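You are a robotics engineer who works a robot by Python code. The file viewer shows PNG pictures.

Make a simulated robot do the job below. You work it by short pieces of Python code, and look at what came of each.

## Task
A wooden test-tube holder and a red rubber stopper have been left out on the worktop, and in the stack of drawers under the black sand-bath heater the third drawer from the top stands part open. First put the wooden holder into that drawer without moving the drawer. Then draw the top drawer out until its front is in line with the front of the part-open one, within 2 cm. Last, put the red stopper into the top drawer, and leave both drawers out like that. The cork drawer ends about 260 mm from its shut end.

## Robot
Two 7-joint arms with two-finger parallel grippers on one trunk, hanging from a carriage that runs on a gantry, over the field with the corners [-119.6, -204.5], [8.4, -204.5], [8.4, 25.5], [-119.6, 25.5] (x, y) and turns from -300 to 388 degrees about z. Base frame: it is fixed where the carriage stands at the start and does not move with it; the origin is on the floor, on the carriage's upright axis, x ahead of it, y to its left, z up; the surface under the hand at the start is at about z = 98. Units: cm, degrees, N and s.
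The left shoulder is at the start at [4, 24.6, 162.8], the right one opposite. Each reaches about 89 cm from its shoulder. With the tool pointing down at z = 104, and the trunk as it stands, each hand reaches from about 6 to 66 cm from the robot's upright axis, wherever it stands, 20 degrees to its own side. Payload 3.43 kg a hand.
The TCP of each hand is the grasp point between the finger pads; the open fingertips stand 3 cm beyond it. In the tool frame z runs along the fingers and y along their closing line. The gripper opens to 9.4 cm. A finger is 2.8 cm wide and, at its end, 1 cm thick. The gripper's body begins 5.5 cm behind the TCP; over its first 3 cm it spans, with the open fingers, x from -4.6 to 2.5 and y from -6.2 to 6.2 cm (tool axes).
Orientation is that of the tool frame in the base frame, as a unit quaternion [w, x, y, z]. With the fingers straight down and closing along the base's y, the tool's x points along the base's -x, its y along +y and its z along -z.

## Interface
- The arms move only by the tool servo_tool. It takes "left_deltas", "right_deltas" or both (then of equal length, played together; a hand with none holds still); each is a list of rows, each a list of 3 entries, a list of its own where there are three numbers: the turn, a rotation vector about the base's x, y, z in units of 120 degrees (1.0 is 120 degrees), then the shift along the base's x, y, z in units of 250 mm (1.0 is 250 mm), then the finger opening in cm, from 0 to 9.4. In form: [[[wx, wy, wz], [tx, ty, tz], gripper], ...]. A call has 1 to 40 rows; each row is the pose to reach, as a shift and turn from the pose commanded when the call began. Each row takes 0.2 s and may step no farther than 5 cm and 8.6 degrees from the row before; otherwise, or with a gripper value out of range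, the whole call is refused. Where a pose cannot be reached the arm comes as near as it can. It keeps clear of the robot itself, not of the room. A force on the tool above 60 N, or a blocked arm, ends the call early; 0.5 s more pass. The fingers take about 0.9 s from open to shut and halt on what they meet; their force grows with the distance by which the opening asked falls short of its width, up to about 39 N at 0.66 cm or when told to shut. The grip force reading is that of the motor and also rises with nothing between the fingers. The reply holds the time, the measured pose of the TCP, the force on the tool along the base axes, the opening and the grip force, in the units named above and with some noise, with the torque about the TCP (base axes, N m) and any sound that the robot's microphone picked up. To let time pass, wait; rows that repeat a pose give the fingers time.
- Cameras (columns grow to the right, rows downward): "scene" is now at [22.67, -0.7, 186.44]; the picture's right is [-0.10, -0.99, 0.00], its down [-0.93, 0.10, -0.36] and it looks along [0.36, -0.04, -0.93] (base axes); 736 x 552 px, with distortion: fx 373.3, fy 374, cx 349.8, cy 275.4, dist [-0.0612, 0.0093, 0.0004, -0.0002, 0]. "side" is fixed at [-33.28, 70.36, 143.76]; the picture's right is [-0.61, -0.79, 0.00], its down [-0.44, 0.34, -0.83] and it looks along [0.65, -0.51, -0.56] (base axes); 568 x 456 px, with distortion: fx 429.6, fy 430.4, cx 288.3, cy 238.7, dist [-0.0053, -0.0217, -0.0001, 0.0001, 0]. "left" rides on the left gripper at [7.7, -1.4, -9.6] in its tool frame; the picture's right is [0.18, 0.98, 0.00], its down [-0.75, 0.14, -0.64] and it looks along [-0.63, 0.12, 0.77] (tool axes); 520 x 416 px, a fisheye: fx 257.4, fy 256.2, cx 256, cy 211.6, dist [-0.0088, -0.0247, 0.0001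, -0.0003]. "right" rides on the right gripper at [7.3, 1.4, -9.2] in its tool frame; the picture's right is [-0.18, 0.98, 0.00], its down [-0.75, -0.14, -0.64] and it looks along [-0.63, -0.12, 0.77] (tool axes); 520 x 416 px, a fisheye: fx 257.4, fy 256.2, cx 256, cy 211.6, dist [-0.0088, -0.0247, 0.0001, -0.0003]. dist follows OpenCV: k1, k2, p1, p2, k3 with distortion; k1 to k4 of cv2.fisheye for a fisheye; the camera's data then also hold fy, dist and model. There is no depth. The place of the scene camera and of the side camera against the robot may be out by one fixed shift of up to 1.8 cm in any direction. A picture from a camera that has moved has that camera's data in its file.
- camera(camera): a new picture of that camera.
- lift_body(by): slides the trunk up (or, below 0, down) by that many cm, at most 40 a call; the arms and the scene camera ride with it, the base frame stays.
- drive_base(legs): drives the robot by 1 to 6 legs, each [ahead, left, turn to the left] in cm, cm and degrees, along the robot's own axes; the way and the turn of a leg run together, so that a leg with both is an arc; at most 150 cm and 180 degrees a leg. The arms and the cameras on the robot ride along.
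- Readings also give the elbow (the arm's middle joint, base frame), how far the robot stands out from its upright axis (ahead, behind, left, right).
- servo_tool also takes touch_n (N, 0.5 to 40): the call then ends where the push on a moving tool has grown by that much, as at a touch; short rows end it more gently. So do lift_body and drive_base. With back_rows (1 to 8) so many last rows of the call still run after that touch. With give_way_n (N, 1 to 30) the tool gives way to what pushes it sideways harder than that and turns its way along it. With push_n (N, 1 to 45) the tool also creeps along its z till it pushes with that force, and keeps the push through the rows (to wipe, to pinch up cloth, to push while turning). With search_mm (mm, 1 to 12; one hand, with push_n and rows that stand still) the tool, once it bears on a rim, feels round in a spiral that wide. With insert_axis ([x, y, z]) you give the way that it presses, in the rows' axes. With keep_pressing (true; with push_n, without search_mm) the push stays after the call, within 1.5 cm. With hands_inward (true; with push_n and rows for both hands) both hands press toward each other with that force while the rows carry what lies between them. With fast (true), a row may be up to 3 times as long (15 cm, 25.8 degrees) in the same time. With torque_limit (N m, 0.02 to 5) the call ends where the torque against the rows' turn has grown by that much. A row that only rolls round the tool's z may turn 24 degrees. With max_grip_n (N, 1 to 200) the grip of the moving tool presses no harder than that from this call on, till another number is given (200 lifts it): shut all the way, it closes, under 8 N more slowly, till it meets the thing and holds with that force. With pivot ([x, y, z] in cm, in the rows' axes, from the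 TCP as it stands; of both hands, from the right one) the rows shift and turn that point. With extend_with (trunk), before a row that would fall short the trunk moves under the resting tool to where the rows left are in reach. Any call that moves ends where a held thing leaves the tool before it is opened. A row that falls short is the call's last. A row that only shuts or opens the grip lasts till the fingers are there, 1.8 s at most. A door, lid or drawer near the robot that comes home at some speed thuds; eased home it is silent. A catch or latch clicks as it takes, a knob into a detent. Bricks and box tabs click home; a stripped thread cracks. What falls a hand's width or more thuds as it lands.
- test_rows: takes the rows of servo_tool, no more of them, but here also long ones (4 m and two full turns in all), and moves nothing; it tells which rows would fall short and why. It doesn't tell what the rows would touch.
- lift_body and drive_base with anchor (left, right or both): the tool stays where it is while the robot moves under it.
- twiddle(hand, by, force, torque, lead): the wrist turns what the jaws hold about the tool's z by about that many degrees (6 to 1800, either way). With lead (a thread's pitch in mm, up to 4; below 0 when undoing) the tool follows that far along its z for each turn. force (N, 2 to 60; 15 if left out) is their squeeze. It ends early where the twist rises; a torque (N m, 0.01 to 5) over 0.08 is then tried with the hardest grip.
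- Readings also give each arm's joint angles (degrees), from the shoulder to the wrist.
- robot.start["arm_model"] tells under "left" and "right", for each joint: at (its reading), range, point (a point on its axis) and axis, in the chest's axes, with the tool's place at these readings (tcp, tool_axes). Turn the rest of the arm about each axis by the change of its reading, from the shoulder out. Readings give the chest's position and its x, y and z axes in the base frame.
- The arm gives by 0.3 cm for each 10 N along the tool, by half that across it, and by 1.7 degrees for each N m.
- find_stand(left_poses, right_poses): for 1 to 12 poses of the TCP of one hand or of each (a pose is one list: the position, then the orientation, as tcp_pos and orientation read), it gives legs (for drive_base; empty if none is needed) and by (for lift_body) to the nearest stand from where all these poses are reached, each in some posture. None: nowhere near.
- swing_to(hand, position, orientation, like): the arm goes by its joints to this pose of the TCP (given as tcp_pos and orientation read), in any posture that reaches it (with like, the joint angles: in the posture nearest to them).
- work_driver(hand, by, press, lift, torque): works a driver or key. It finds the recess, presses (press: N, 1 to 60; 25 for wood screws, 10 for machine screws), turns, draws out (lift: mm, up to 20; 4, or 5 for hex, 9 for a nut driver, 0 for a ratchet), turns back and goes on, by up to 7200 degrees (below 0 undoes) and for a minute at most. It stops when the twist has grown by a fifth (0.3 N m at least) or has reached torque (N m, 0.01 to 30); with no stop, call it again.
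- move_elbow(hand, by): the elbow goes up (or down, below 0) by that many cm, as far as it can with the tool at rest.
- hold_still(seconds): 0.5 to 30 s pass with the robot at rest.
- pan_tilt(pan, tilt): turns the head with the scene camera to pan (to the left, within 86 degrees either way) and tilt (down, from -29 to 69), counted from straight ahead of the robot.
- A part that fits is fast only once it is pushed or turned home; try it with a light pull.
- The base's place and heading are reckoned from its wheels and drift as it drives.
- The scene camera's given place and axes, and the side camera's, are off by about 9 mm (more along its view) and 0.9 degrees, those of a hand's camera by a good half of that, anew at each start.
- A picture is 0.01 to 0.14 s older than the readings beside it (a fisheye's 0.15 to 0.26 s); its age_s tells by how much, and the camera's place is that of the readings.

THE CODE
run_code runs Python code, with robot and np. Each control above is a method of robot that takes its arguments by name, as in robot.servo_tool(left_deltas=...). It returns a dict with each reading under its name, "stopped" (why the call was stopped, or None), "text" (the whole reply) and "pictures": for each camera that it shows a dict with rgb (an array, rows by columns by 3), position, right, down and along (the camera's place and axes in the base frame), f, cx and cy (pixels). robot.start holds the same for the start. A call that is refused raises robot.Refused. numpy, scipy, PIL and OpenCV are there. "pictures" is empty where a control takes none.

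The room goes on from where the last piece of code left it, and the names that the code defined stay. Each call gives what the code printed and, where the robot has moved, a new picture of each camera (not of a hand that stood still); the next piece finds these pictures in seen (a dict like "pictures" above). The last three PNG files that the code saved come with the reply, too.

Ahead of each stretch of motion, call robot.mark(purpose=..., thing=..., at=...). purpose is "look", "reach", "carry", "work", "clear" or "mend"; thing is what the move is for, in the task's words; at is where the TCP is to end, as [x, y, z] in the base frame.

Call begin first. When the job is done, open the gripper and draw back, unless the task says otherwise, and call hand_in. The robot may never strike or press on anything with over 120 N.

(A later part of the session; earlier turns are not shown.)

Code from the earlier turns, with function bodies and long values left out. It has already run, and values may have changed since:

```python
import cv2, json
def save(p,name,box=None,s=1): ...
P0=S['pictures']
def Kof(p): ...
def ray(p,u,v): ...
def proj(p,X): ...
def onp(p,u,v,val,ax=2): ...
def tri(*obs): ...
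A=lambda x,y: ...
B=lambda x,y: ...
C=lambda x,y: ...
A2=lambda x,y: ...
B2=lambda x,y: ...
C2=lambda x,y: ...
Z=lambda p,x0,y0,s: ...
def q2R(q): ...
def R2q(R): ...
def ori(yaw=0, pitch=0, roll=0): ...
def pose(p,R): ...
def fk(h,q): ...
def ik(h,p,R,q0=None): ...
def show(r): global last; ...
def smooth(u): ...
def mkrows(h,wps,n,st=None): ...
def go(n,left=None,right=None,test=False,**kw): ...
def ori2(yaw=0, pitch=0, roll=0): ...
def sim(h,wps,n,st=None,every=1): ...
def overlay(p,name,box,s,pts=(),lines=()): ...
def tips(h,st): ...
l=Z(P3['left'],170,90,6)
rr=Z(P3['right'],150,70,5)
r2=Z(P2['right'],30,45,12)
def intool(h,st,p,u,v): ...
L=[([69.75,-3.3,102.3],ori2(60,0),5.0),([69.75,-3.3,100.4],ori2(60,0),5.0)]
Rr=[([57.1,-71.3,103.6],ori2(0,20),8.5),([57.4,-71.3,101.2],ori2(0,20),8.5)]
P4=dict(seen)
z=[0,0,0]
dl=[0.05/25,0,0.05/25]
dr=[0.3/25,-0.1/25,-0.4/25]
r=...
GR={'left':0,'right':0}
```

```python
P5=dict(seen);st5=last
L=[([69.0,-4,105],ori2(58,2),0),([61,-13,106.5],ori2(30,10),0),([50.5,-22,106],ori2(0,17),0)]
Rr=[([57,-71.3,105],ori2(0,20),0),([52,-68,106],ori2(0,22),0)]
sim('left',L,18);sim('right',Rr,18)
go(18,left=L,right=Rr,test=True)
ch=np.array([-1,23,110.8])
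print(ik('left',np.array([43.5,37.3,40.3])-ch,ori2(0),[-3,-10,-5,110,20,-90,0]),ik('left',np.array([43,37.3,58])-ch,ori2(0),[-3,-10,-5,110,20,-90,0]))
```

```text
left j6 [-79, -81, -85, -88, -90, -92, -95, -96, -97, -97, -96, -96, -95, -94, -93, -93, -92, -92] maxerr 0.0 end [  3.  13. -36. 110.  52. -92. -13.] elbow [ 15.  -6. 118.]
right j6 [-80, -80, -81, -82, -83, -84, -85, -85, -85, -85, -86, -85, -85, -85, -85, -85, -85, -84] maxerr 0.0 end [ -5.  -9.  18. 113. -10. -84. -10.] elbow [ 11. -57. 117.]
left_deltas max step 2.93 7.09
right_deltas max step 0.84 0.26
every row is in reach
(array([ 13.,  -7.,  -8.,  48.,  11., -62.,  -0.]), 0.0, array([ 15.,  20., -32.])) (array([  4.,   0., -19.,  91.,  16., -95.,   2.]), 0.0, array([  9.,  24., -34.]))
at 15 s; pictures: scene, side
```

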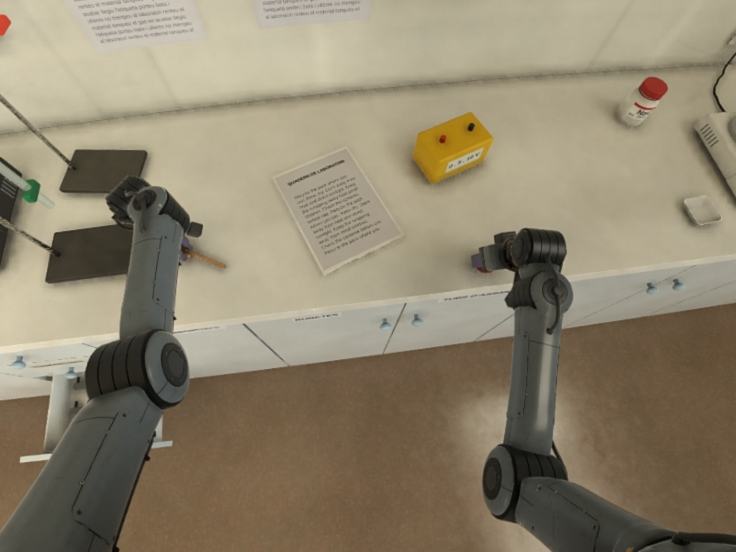

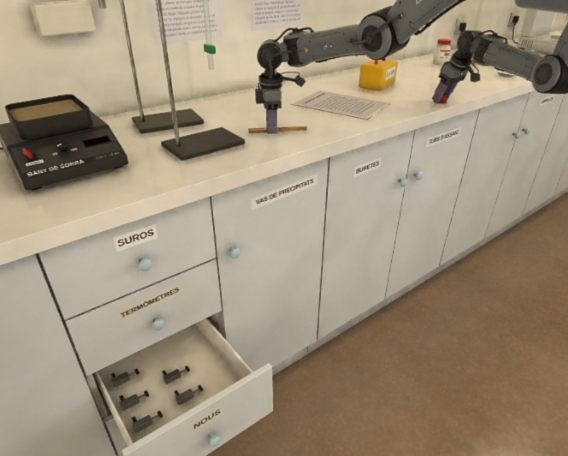

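```python
robot.mark(purpose='carry',thing='wooden test-tube holder and red rubber stopper',at=[68,-5,105.3])
r=go(7,left=[([69.5,-3.6,103.3],ori2(60,1),0),([68.0,-5,105.3],ori2(56,3),0)],right=[([57.2,-71.3,105],ori2(0,20),0)])
```

```text
stopped: None
  clock 16.8
  left_tcp_pos [68.04, -4.98, 105.39]
  left_orientation [0.024, -0.472, 0.881, -0.013]
  left_ft_force [-0.1, -0.6, -0.1]
  left_width 1.67
  left_grasp_force 12.8
  left_joint angles [36.7, 0.6, 0.4, 56.6, 54.4, -90.5, 1.5]
  left_elbow [33.94, -11.57, 125.44]
  right_tcp_pos [57.2, -71.34, 105.03]
  right_orientation [0.176, 0.0, 0.984, 0.001]
  right_ft_force [0.1, 0.6, -0.6]
  right_width 4.55
  right_grasp_force 15.1
  right_joint angles [5.3, -5.1, 21.6, 100.3, -10.7, -84.6, -11.7]
  right_elbow [17.24, -59.19, 117.41]
  robot x, y, heading [7.24, -36.44, -0.3]
  chest position [7.24, -36.41, 150.81]
  stands out [65.7, 9.4, 37.1, 39.7]
  + left joints allow a turn about the tool's z of [310.0, -220.0]
  + right joints allow a turn about the tool's z of [160.0, -270.0]
  + stops so far 1
at 17 s; pictures: scene, right, left, side
```

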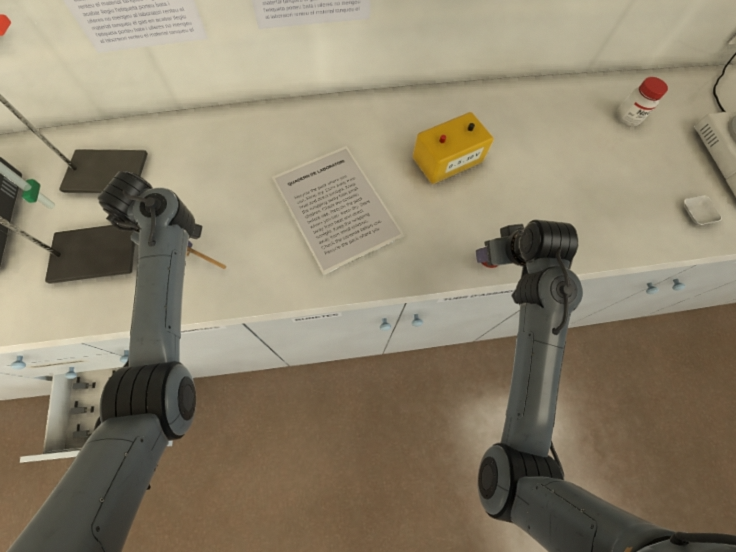

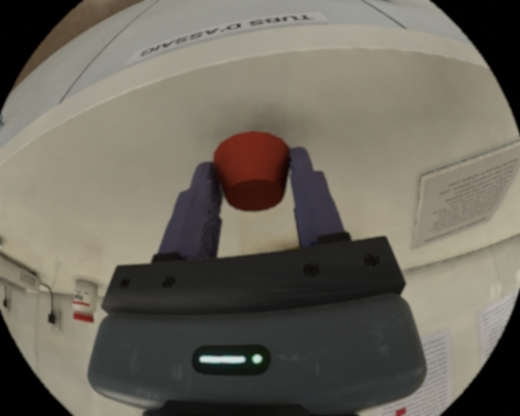

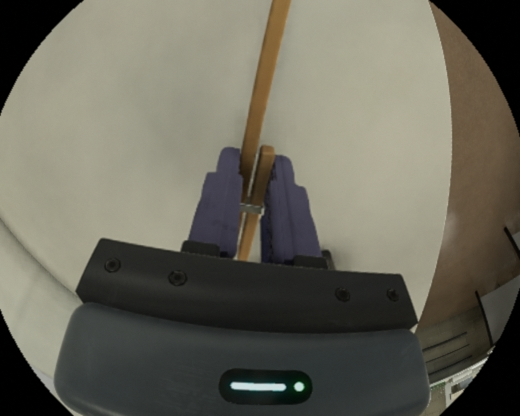

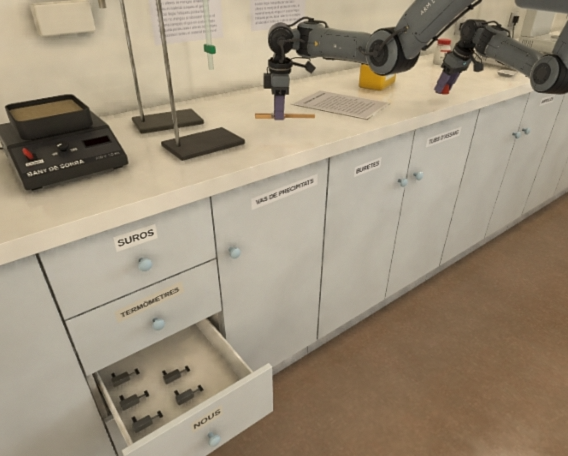

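```python
L=[([60.5,-13,106],ori2(30,11),0),([49.5,-22,105.5],ori2(0,17),0)]
Rr=[([49,-66,105.5],ori2(0,20),0)]
sim('left',L,14);sim('right',Rr,14)
robot.mark(purpose='carry',thing='wooden test-tube holder',at=[41,37.3,105.5])
r=go(14,left=L,right=Rr)
if not r['stopped']:
    r=robot.drive_base(legs=[[-8.4,59.4,0.3]]);show(r)
```

```text
left j6 [-91, -92, -93, -94, -95, -95, -95, -95, -94, -93, -92, -92, -91, -91] maxerr 0.0 end [  2.  13. -37. 111.  52. -91. -13.] elbow [ 14.  -5. 118.]
right j6 [-85, -85, -85, -85, -85, -85, -86, -86, -86, -86, -86, -85, -85, -85] maxerr 0.0 end [-10.  -8.  14. 117. -11. -85.  -6.] elbow [  8. -57. 117.]
stopped: None
  clock 19.9
  left_tcp_pos [49.37, -21.92, 105.61]
  left_orientation [0.148, 0.003, 0.989, -0.001]
  left_ft_force [0.5, -0.2, -0.4]
  left_width 1.67
  left_grasp_force 13.0
  left_joint angles [1.5, 13.2, -36.6, 111.0, 51.1, -91.3, -12.6]
  left_elbow [14.65, -5.76, 117.29]
  right_tcp_pos [49.23, -66.28, 105.4]
  right_orientation [0.17, 0.001, 0.985, 0.001]
  right_ft_force [0.2, 0.3, 0.4]
  right_width 4.55
  right_grasp_force 14.5
  right_joint angles [-10.0, -7.9, 14.6, 116.4, -9.5, -85.7, -7.3]
  right_elbow [8.48, -56.81, 117.57]
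  robot x, y, heading [7.24, -36.44, -0.3]
  chest position [7.24, -36.42, 150.81]
  stands out [44.8, 9.4, 37.7, 34.5]
  + left joints allow a turn about the tool's z of [250.0, -200.0]
  + right joints allow a turn about the tool's z of [250.0, -230.0]
  + stops so far 1
stopped: None
  clock 23.2
  left_tcp_pos [41.48, 38.26, 105.47]
  left_orientation [0.148, 0.004, 0.989, -0.001]
  left_ft_force [-0.3, -0.1, 0.5]
  left_width 1.67
  left_grasp_force 13.1
  left_joint angles [1.4, 13.1, -36.5, 111.0, 51.1, -91.2, -12.6]
  left_elbow [6.81, 54.29, 117.67]
  right_tcp_pos [41.15, -5.97, 105.36]
  right_orientation [0.17, 0.002, 0.985, 0.001]
  right_ft_force [-0.9, 0.7, -0.3]
  right_width 4.55
  right_grasp_force 14.7
  right_joint angles [-10.1, -7.8, 14.4, 116.4, -9.4, -85.7, -7.1]
  right_elbow [0.05, 3.01, 117.36]
  robot x, y, heading [-1.13, 24.01, -0.5]
  chest position [-0.85, 23.91, 150.81]
  stands out [44.8, 9.4, 37.8, 34.4]
  + stops so far 1
at 23 s; pictures: scene, right, left, side
```

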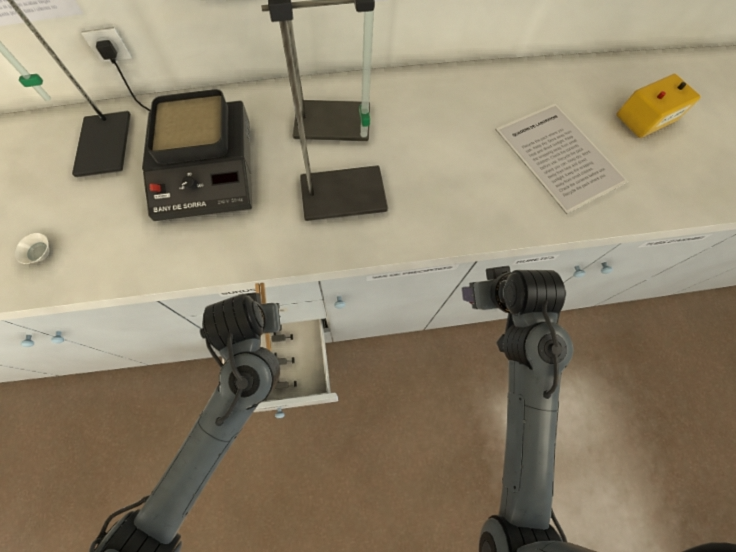

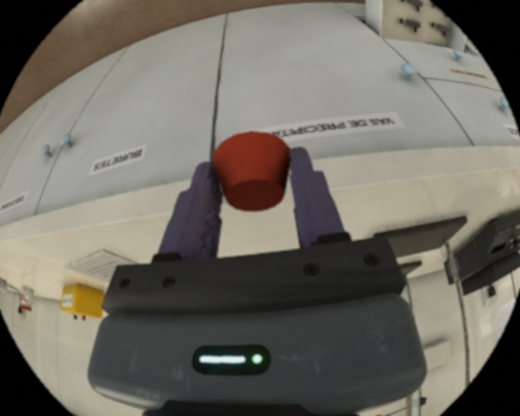

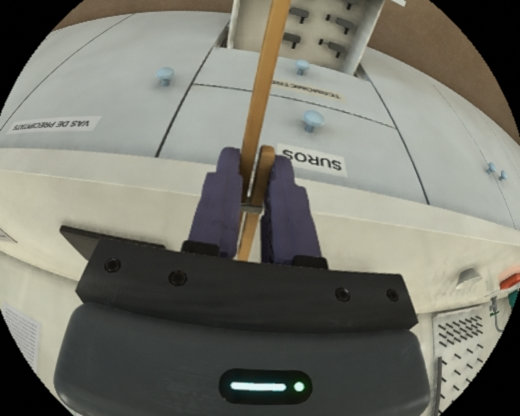

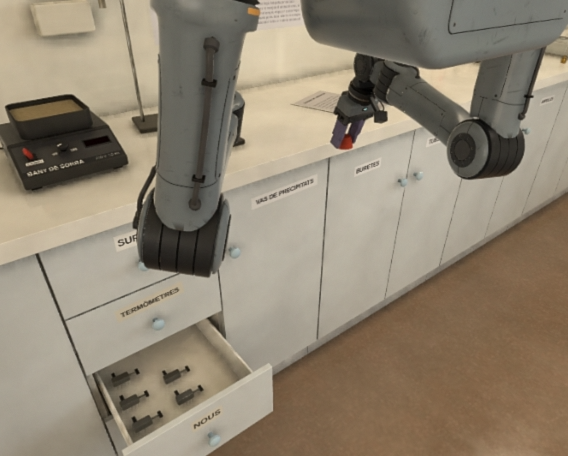

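```python
P6=dict(seen);st6=last
e=[onp(P6['scene'],u,v,97.8) for u,v in((262,281),(400,260),(500,245))];print(np.round(e,1))
print('knob1',tri((P6['left'],313,118),C(616,360),B(581,338)),onp(P6['left'],313,118,81.5))
print('doorknob',onp(P6['left'],165,75,74.1),onp(P6['scene'],340,304,74.1))
head=np.array(last['left_tcp_pos'])+q2R(last['left_orientation']).apply([-7,0,2.5]);print('head',head)
if e[0][0]-head[0]>2:
    robot.mark(purpose='carry',thing='wooden test-tube holder',at=[41.5,38.3,65.5])
    r=robot.lift_body(by=-40);show(r)
```

```text
[[ 52.3  39.2  97.8]
 [ 53.9   8.3  97.8]
 [ 55.1 -15.3  97.8]]
knob1 (array([51.76, 47.09, 81.29]), [0.07, 0.38, 0.34]) [51.57599655 47.07834916 81.5       ]
doorknob [51.98827731 22.85580286 74.1       ] [52.43064438 22.53186667 74.1       ]
head [ 48.90494215  38.19878557 105.12869833]
stopped: None
  clock 28.5
  left_tcp_pos [41.49, 38.13, 65.6]
  left_orientation [0.147, 0.003, 0.989, -0.001]
  left_ft_force [-0.3, 0.1, -0.3]
  left_width 1.67
  left_grasp_force 13.3
  left_joint angles [1.6, 13.4, -36.9, 111.2, 51.1, -91.5, -12.2]
  left_elbow [6.71, 54.52, 77.64]
  right_tcp_pos [41.07, -6.23, 65.51]
  right_orientation [0.17, 0.001, 0.985, 0.001]
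  right_ft_force [-0.2, -0.4, -0.2]
  right_width 4.55
  right_grasp_force 14.6
  right_joint angles [-10.0, -7.9, 14.4, 116.5, -9.0, -85.8, -7.6]
  right_elbow [0.26, 2.88, 77.13]
  robot x, y, heading [-1.22, 23.55, -0.5]
  chest position [-0.69, 23.78, 110.87]
  stands out [44.8, 9.4, 37.8, 34.5]
  + stops so far 1
at 29 s; pictures: scene, right, left, side
```

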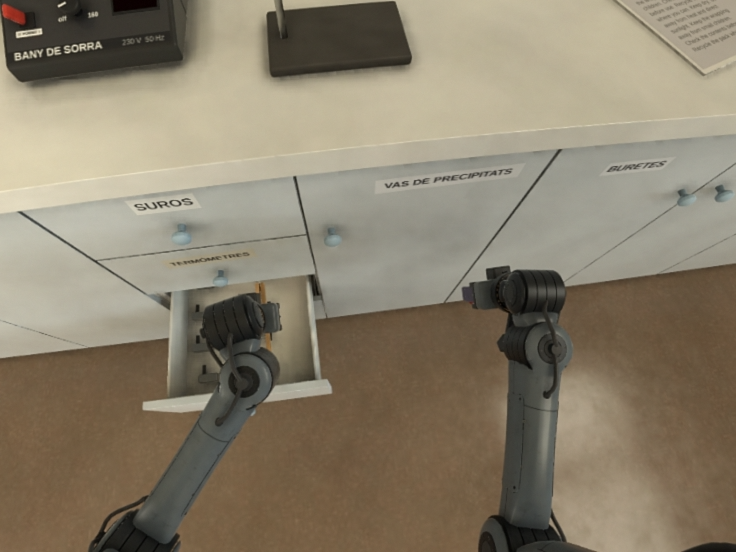

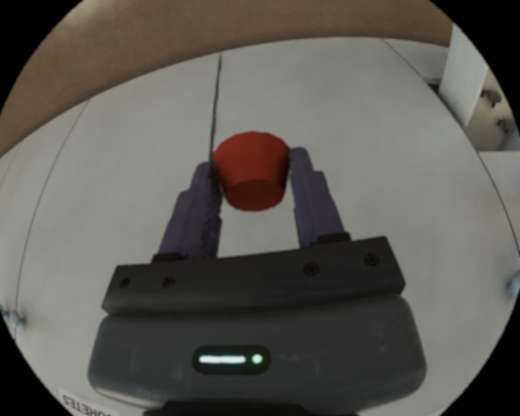

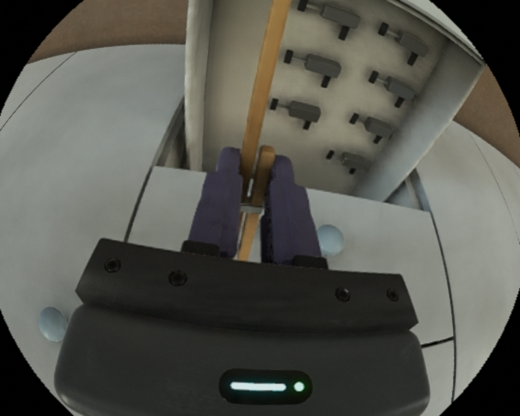

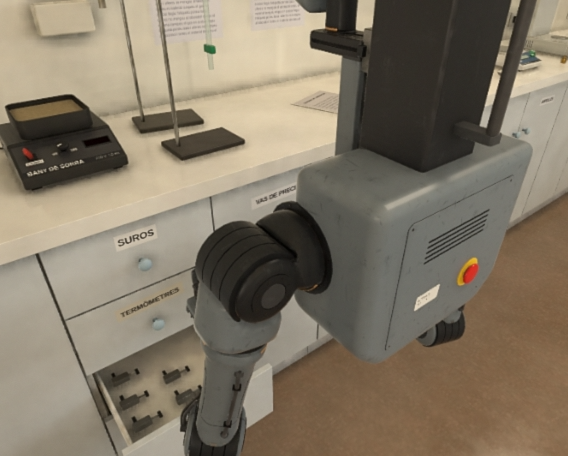

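```python
P7=dict(seen);st7=last
save(P7['left'],'a.png',(140,0,500,240),4)
save(P7['scene'],'b.png',(130,200,360,430),5)
save(P6['left'],'c.png',(190,0,430,140),5)
```

```text
at 29 s; pictures: a.png, b.png, c.png
```

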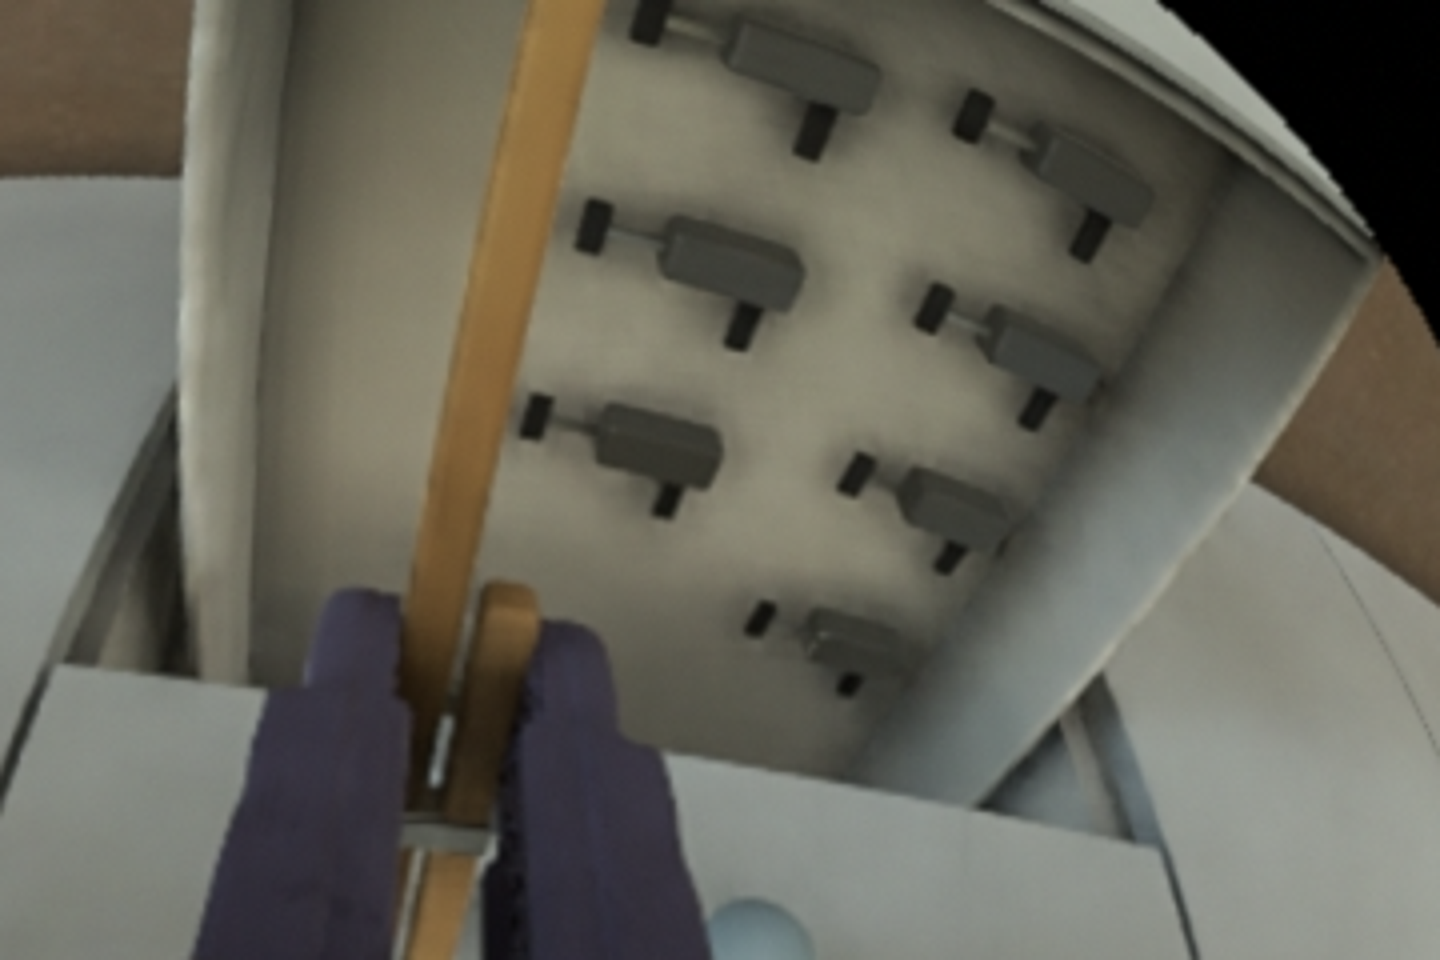

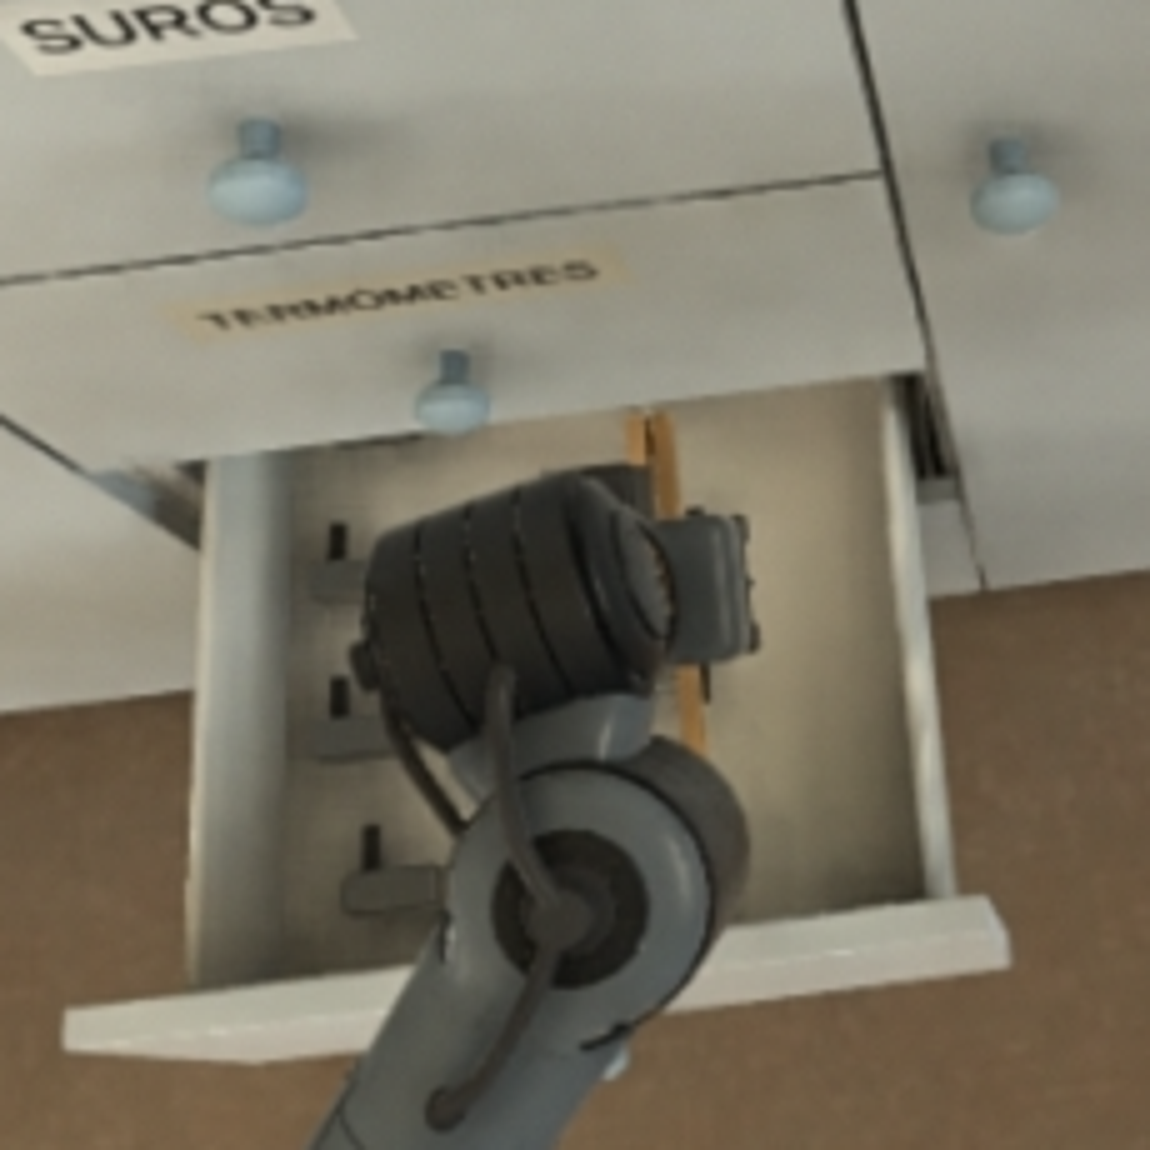

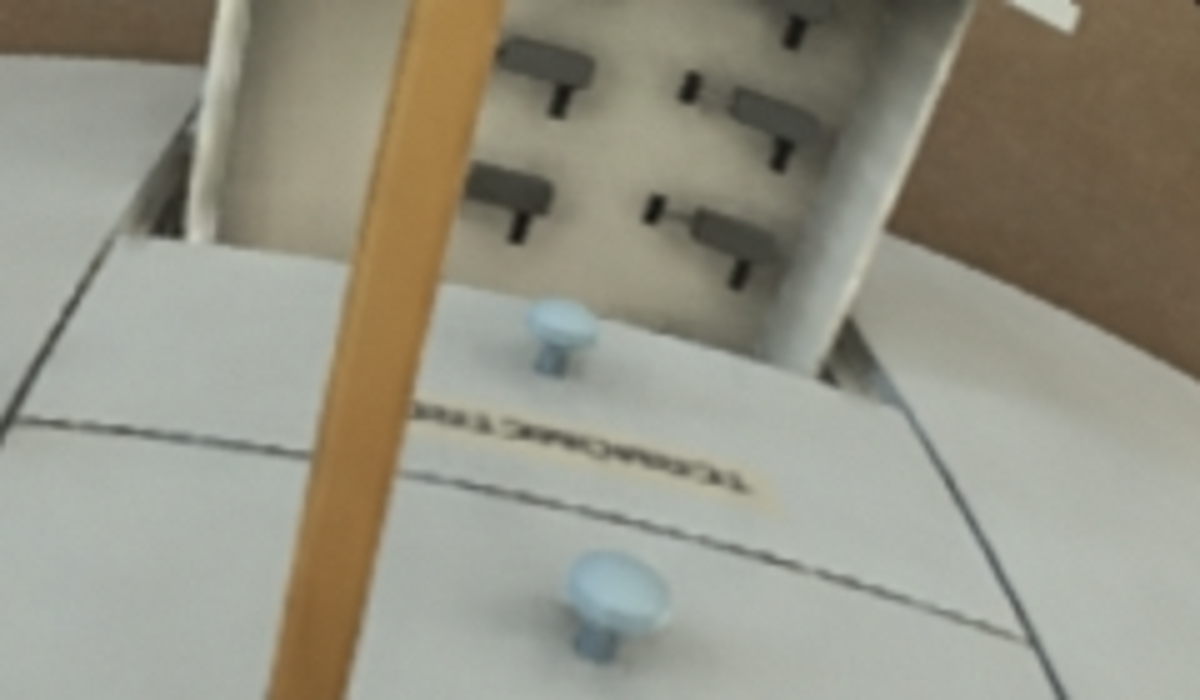

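```python
l7=Z(P7['left'],140,0,4);s7=Z(P7['scene'],130,200,5);l6=Z(P6['left'],190,0,5)
print('screw a',tri(l7(856,474),l6(654,210)),'screw b',tri(l7(935,308),l6(690,87)))
print('screwR',tri(l7(536,417),C(517,251)),tri(l7(594,226),C(538,160)),tri(l7(652,18),C(556,70)))
print('peg',tri(l7(741,330),l6(561,102)),tri(l7(1037,412),l6(782,155),s7(340,697)))
print('d2 BR',tri(l7(54,663),l6(116,236)),'BL',tri(l7(1163,851),l6(900,407)))
print('knob2',tri((P7['left'],330,239),l6(561,324)),tri((P7['left'],330,239),l6(561,324),s7(452,408)))
print('knob1',tri(l6(618,592),s7(258,190)))
for z in(37,37.5):
    print(z,'floor edge R',[onp(*l7(*k),z).round(1) for k in((295,10),(262,330),(248,670))],'L',[onp(*l7(*k),z).round(1) for k in((1232,158),(850,770))])
for y in(30.3,63.8):
    print('top edge',[onp(*l7(*k),y,1).round(1) for k in(((200,50),(187,350),(205,670)) if y<40 else ((1370,265),(1240,490),(1090,675)))])
print('front inner top', onp(*s7(990,897),52).round(1),onp(*s7(66,1012),52).round(1),'outer',onp(*s7(1005,930),52).round(1),onp(*s7(63,1050),52).round(1))
print('d2 BR scene',onp(*s7(922,372),52).round(1),onp(*s7(88,474),52).round(1))
```

```text
screw a (array([51.85, 54.88, 37.77]), [0.24, 0.24]) screw b (array([43.32, 54.62, 37.78]), [0.22, 0.22])
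screwR (array([52.15, 41.09, 39.04]), [0.0, 0.0]) (array([43.73, 41.27, 39.26]), [0.03, 0.03]) (array([35.51, 41.11, 40.69]), [0.12, 0.12])
peg (array([46.35, 47.68, 38.85]), [0.35, 0.35]) (array([45.68, 60.59, 38.34]), [0.29, 0.4, 0.18])
d2 BR (array([54.1 , 27.17, 53.02]), [0.11, 0.11]) BL (array([53.79, 66.7 , 53.32]), [0.17, 0.17])
knob2 (array([51.77, 47.08, 61.02]), [0.15, 0.15]) (array([51.89, 47.14, 60.97]), [0.16, 0.18, 0.11])
knob1 (array([53.02, 47.85, 79.29]), [0.01, 0.01])
37 floor edge R [array([37.9, 30.2, 37. ]), array([51.2, 30.2, 37. ]), array([71.3, 30.2, 37. ])] L [array([31.1, 63.9, 37. ]), array([71.4, 64. , 37. ])]
37.5 floor edge R [array([37.8, 30.3, 37.5]), array([51. , 30.3, 37.5]), array([70.7, 30.3, 37.5])] L [array([31.1, 63.5, 37.5]), array([70.9, 63.6, 37.5])]
top edge [array([36.9, 30.3, 48.9]), array([45.5, 30.3, 48.7]), array([60.5, 30.3, 46.9])]
top edge [array([31. , 63.8, 46.4]), array([41.6, 63.8, 46.8]), array([52.2, 63.8, 46.6])]
front inner top [30.6 26.8 52. ] [29.8 66.6 52. ] outer [29.1 26.3 52. ] [28.2 66.7 52. ]
d2 BR scene [55.  27.8 52. ] [54.2 67.5 52. ]
at 29 s; pictures: none, as the robot has not moved
```

```python
L=[([44.4,37.15,57.5],ori2(0,2),0),([44.8,37.0,51],ori2(0,0),0),([44.8,37.0,43],ori2(0,0),0)]
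o=sim('left',L,16)
t=robot.test_rows(left_deltas=mkrows('left',L+[([44.8,37,39],ori2(0,0),0)],18))['text'];print(t)
if 'every row' in t:
    robot.mark(purpose='carry',thing='wooden test-tube holder',at=[44.8,37,40.2])
    r=go(16,left=L)
```

```text
left j6 [-92, -93, -94, -94, -95, -93, -91, -87, -83, -79, -75, -71, -68, -66, -65, -64] maxerr 0.0 end [ 13. -12.  -4.  52.  26. -64. -17.] elbow [13. 41. 80.]
every row is in reach
stopped: None
  clock 32.2
  left_tcp_pos [44.91, 36.98, 43.06]
  left_orientation [0.002, -0.001, 1.0, -0.002]
  left_ft_force [-0.7, -0.3, -0.8]
  left_width 1.67
  left_grasp_force 13.1
  left_joint angles [12.4, -9.7, -7.5, 53.4, 18.9, -65.8, -7.4]
  left_elbow [13.68, 41.9, 78.82]
  right_tcp_pos [41.0, -6.03, 65.41]
  right_orientation [0.17, 0.002, 0.985, 0.001]
  right_ft_force [0.3, 0.5, -1.2]
  right_width 4.55
  right_grasp_force 14.6
  right_joint angles [-10.1, -7.8, 14.4, 116.4, -9.0, -85.7, -7.6]
  right_elbow [0.03, 2.87, 77.11]
  robot x, y, heading [-1.22, 23.55, -0.5]
  chest position [-0.69, 23.8, 110.87]
  stands out [50.1, 9.4, 31.2, 34.5]
  + left joints allow a turn about the tool's z of [330.0, 0.0]
  + stops so far 1
at 32 s; pictures: scene, left, side
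```

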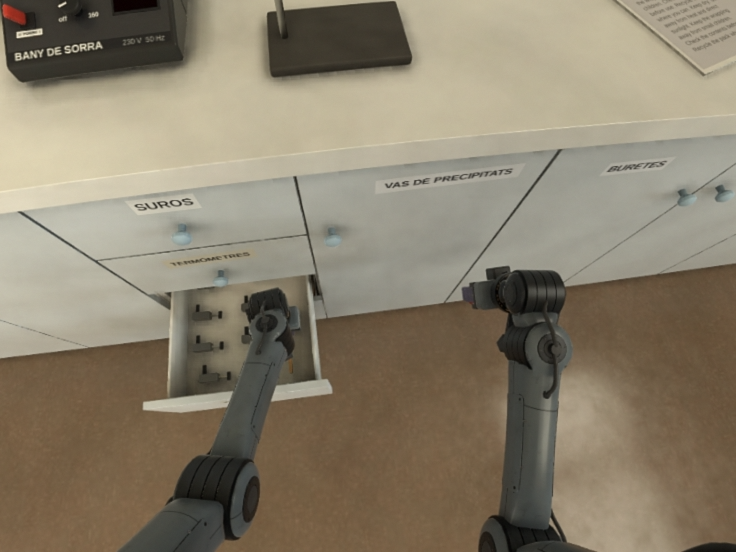

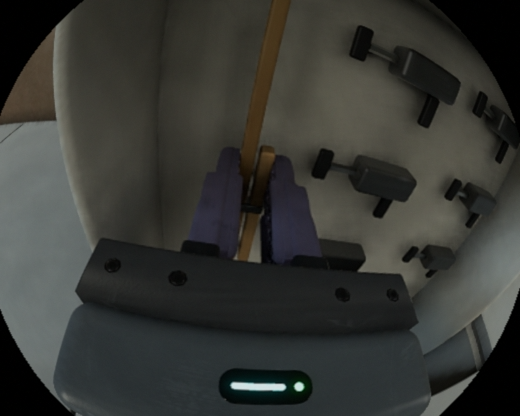

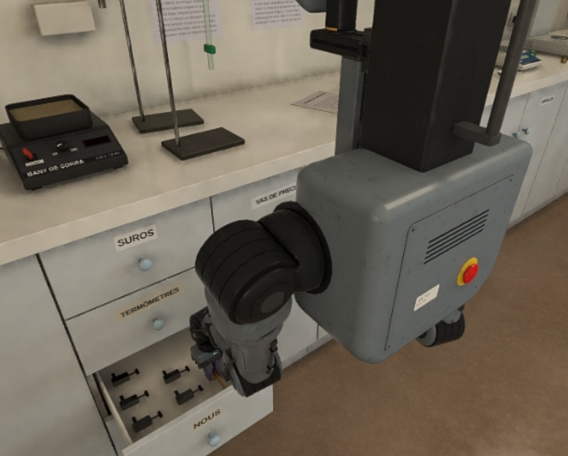

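```python
P8=dict(seen)
s1=tri((P8['left'],323,163),l7(594,226));s2=tri((P8['left'],362,43),l7(652,18));print(s1,s2)
w=[onp(P8['left'],u,v,37).round(1) for u,v in((163,30),(158,130),(161,220))];print(w)
print([onp(P8['left'],u,v,47).round(1) for u,v in((60,60),(62,130),(90,230))])
if s1[0][1]>40.5 and w[1][1]<30.9:
    robot.mark(purpose='carry',thing='wooden test-tube holder',at=[44.9,37,40.0])
    rows=[[[0,0,0],[0,0,-d/25],0] for d in (0.4,0.9,1.4,1.8,2.1,2.35,2.6,2.8,3.0,3.2,3.4,3.6,3.8,4.0)]
    r=robot.servo_tool(left_deltas=rows,touch_n=2.5);show(r)
```

```text
(array([44.29, 41.42, 37.88]), [0.03, 0.03]) (array([35.97, 41.42, 37.75]), [0.01, 0.01])
[array([37.4, 30.1, 37. ]), array([44.2, 30.2, 37. ]), array([52.5, 30.2, 37. ])]
[array([37.8, 30.7, 47. ]), array([39.9, 30.6, 47. ]), array([43.7, 30.7, 47. ])]
stopped: stopped in row 9 (left hand): the force on the tool changed by as much as was asked; the commanded pose now lies on the row's line, as far along as the tool got
  clock 34.5
  left_tcp_pos [44.89, 36.98, 40.41]
  left_orientation [0.001, 0.0, 1.0, -0.002]
  left_ft_force [0.5, -1.2, 0.3]
  left_width 1.67
  left_grasp_force 12.7
  left_joint angles [16.2, -10.1, -5.2, 43.5, 16.2, -59.7, -5.8]
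  left_elbow [15.6, 42.21, 79.57]
  right_tcp_pos [41.01, -6.03, 65.42]
  right_orientation [0.17, 0.002, 0.985, 0.001]
  right_ft_force [0.2, 0.6, -0.5]
  right_width 4.55
  right_grasp_force 14.4
  right_joint angles [-10.1, -7.8, 14.4, 116.4, -9.0, -85.7, -7.6]
  right_elbow [0.03, 2.87, 77.11]
  robot x, y, heading [-1.22, 23.55, -0.5]
  chest position [-0.68, 23.8, 110.87]
  stands out [50.2, 9.4, 31.3, 34.5]
  + left joints allow a turn about the tool's z of [320.0, 0.0]
  + stops so far 1
  + stopped in row 9 (left hand) the force on the tool changed by as much as was asked; the commanded pose now lies on the row's line, as far along as the tool got
at 35 s; pictures: scene, left, side
```

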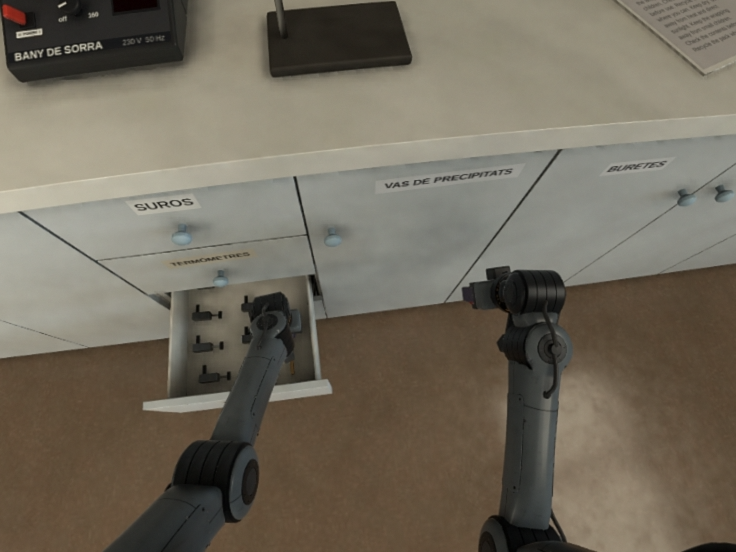

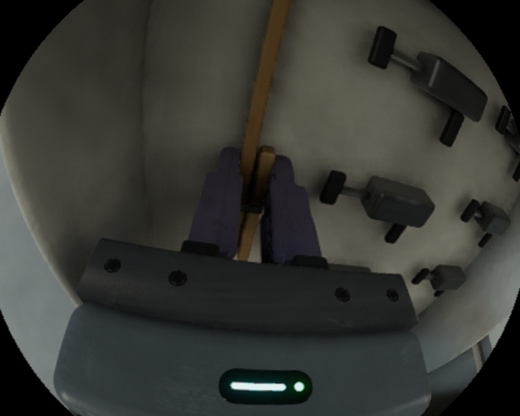

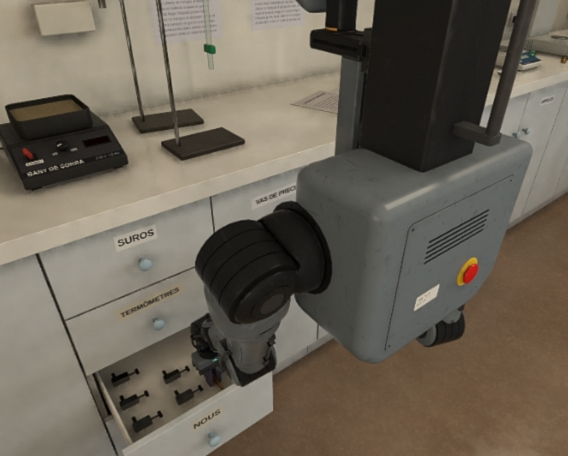

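```python
robot.mark(purpose='clear',thing='wooden test-tube holder',at=[44.7,37,69.4])
z=[0,0,0]
r=robot.servo_tool(left_deltas=[[z,z,3.1],[z,[0,0,0.4/25],3.1],[z,[0,0,1.5/25],3.1],[z,[-0.2/25,0,3/25],3.1]]);GR['left']=3.1
print(r['stopped'],r['left_width'],r['left_tcp_pos'],r['left_ft_force'])
if not r['stopped'] and r['left_width']>2.8:
    r=robot.lift_body(by=26)
show(r)
```

```text
None 3.12 [44.51, 36.89, 43.36] [-0.1, -0.5, 0.3]
stopped: None
  clock 39.9
  left_tcp_pos [44.59, 36.9, 69.44]
  left_orientation [0.001, -0.001, 1.0, -0.002]
  left_ft_force [-0.2, 0.3, 0.5]
  left_width 3.12
  left_grasp_force 0.2
  left_joint angles [11.7, -9.6, -8.0, 55.0, 19.3, -66.9, -7.6]
  left_elbow [13.11, 42.34, 104.89]
  right_tcp_pos [40.97, -6.01, 91.37]
  right_orientation [0.17, 0.002, 0.985, 0.001]
  right_ft_force [-0.4, 0.0, -0.9]
  right_width 4.55
  right_grasp_force 14.6
  right_joint angles [-10.1, -7.7, 13.9, 116.4, -7.4, -85.7, -8.7]
  right_elbow [0.21, 3.19, 103.34]
  robot x, y, heading [-1.22, 23.55, -0.5]
  chest position [-0.67, 23.77, 136.79]
  stands out [49.9, 9.4, 31.2, 34.4]
  + stops so far 1
at 40 s; pictures: scene, right, left, side
```

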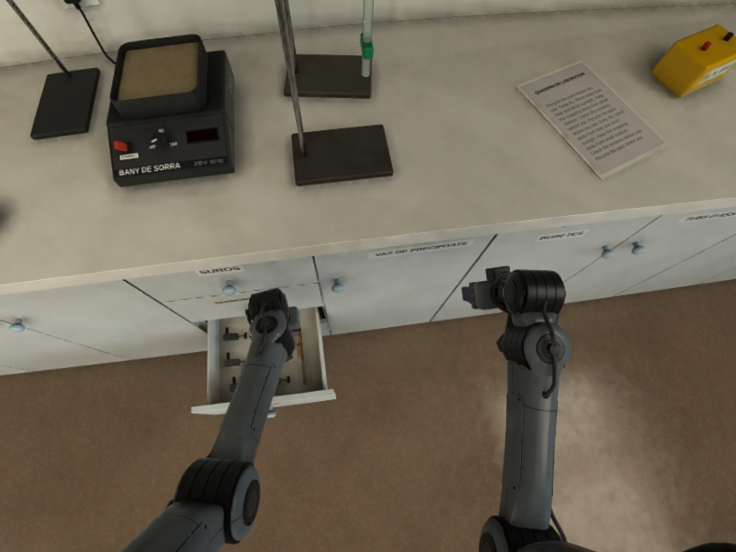

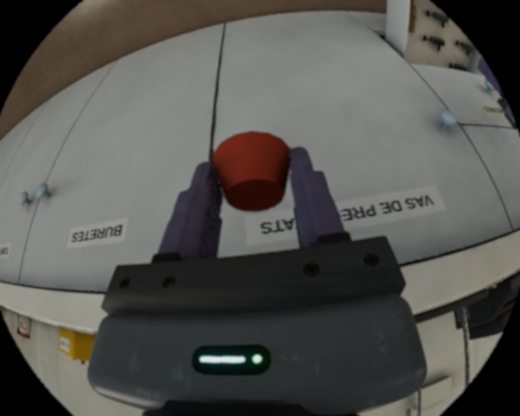

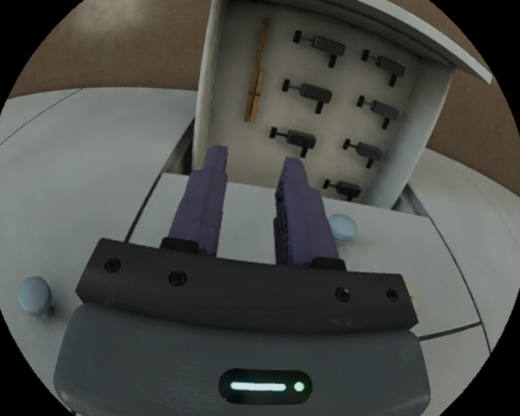

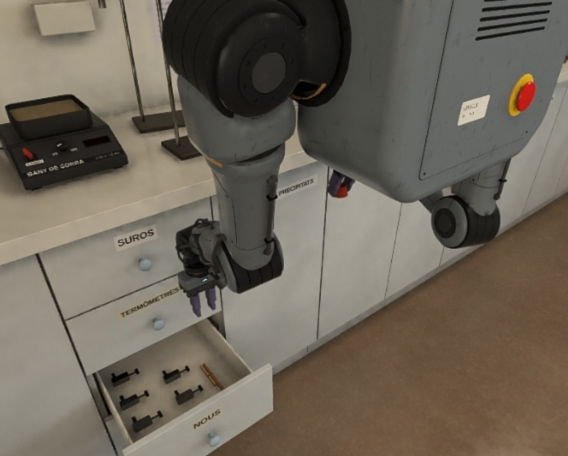

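```python
P9=dict(seen);st9=last
def shift(p,q,box):
    f=lambda p:cv2.cvtColor(np.asarray(p['rgb']).astype(np.uint8),cv2.COLOR_RGB2GRAY)[box[1]:box[3],box[0]:box[2]].astype(np.float32)
    a_,b_=f(p),f(q);return cv2.phaseCorrelate(a_-a_.mean(),b_-b_.mean(),cv2.createHanningWindow(a_.shape[::-1],cv2.CV_32F))
print('drawer 3 shift px',shift(P0['side'],P9['side'],(175,392,245,456)))
save(P9['left'],'a.png',(340,0,520,120),7)
save(P9['left'],'b.png',(140,0,500,260),4)
save(P9['scene'],'c.png',(180,260,350,430),7)
```

```text
drawer 3 shift px ((0.05435660096907213, 0.05949094391604248), 0.9222755366936326)
at 40 s; pictures: a.png, b.png, c.png
```

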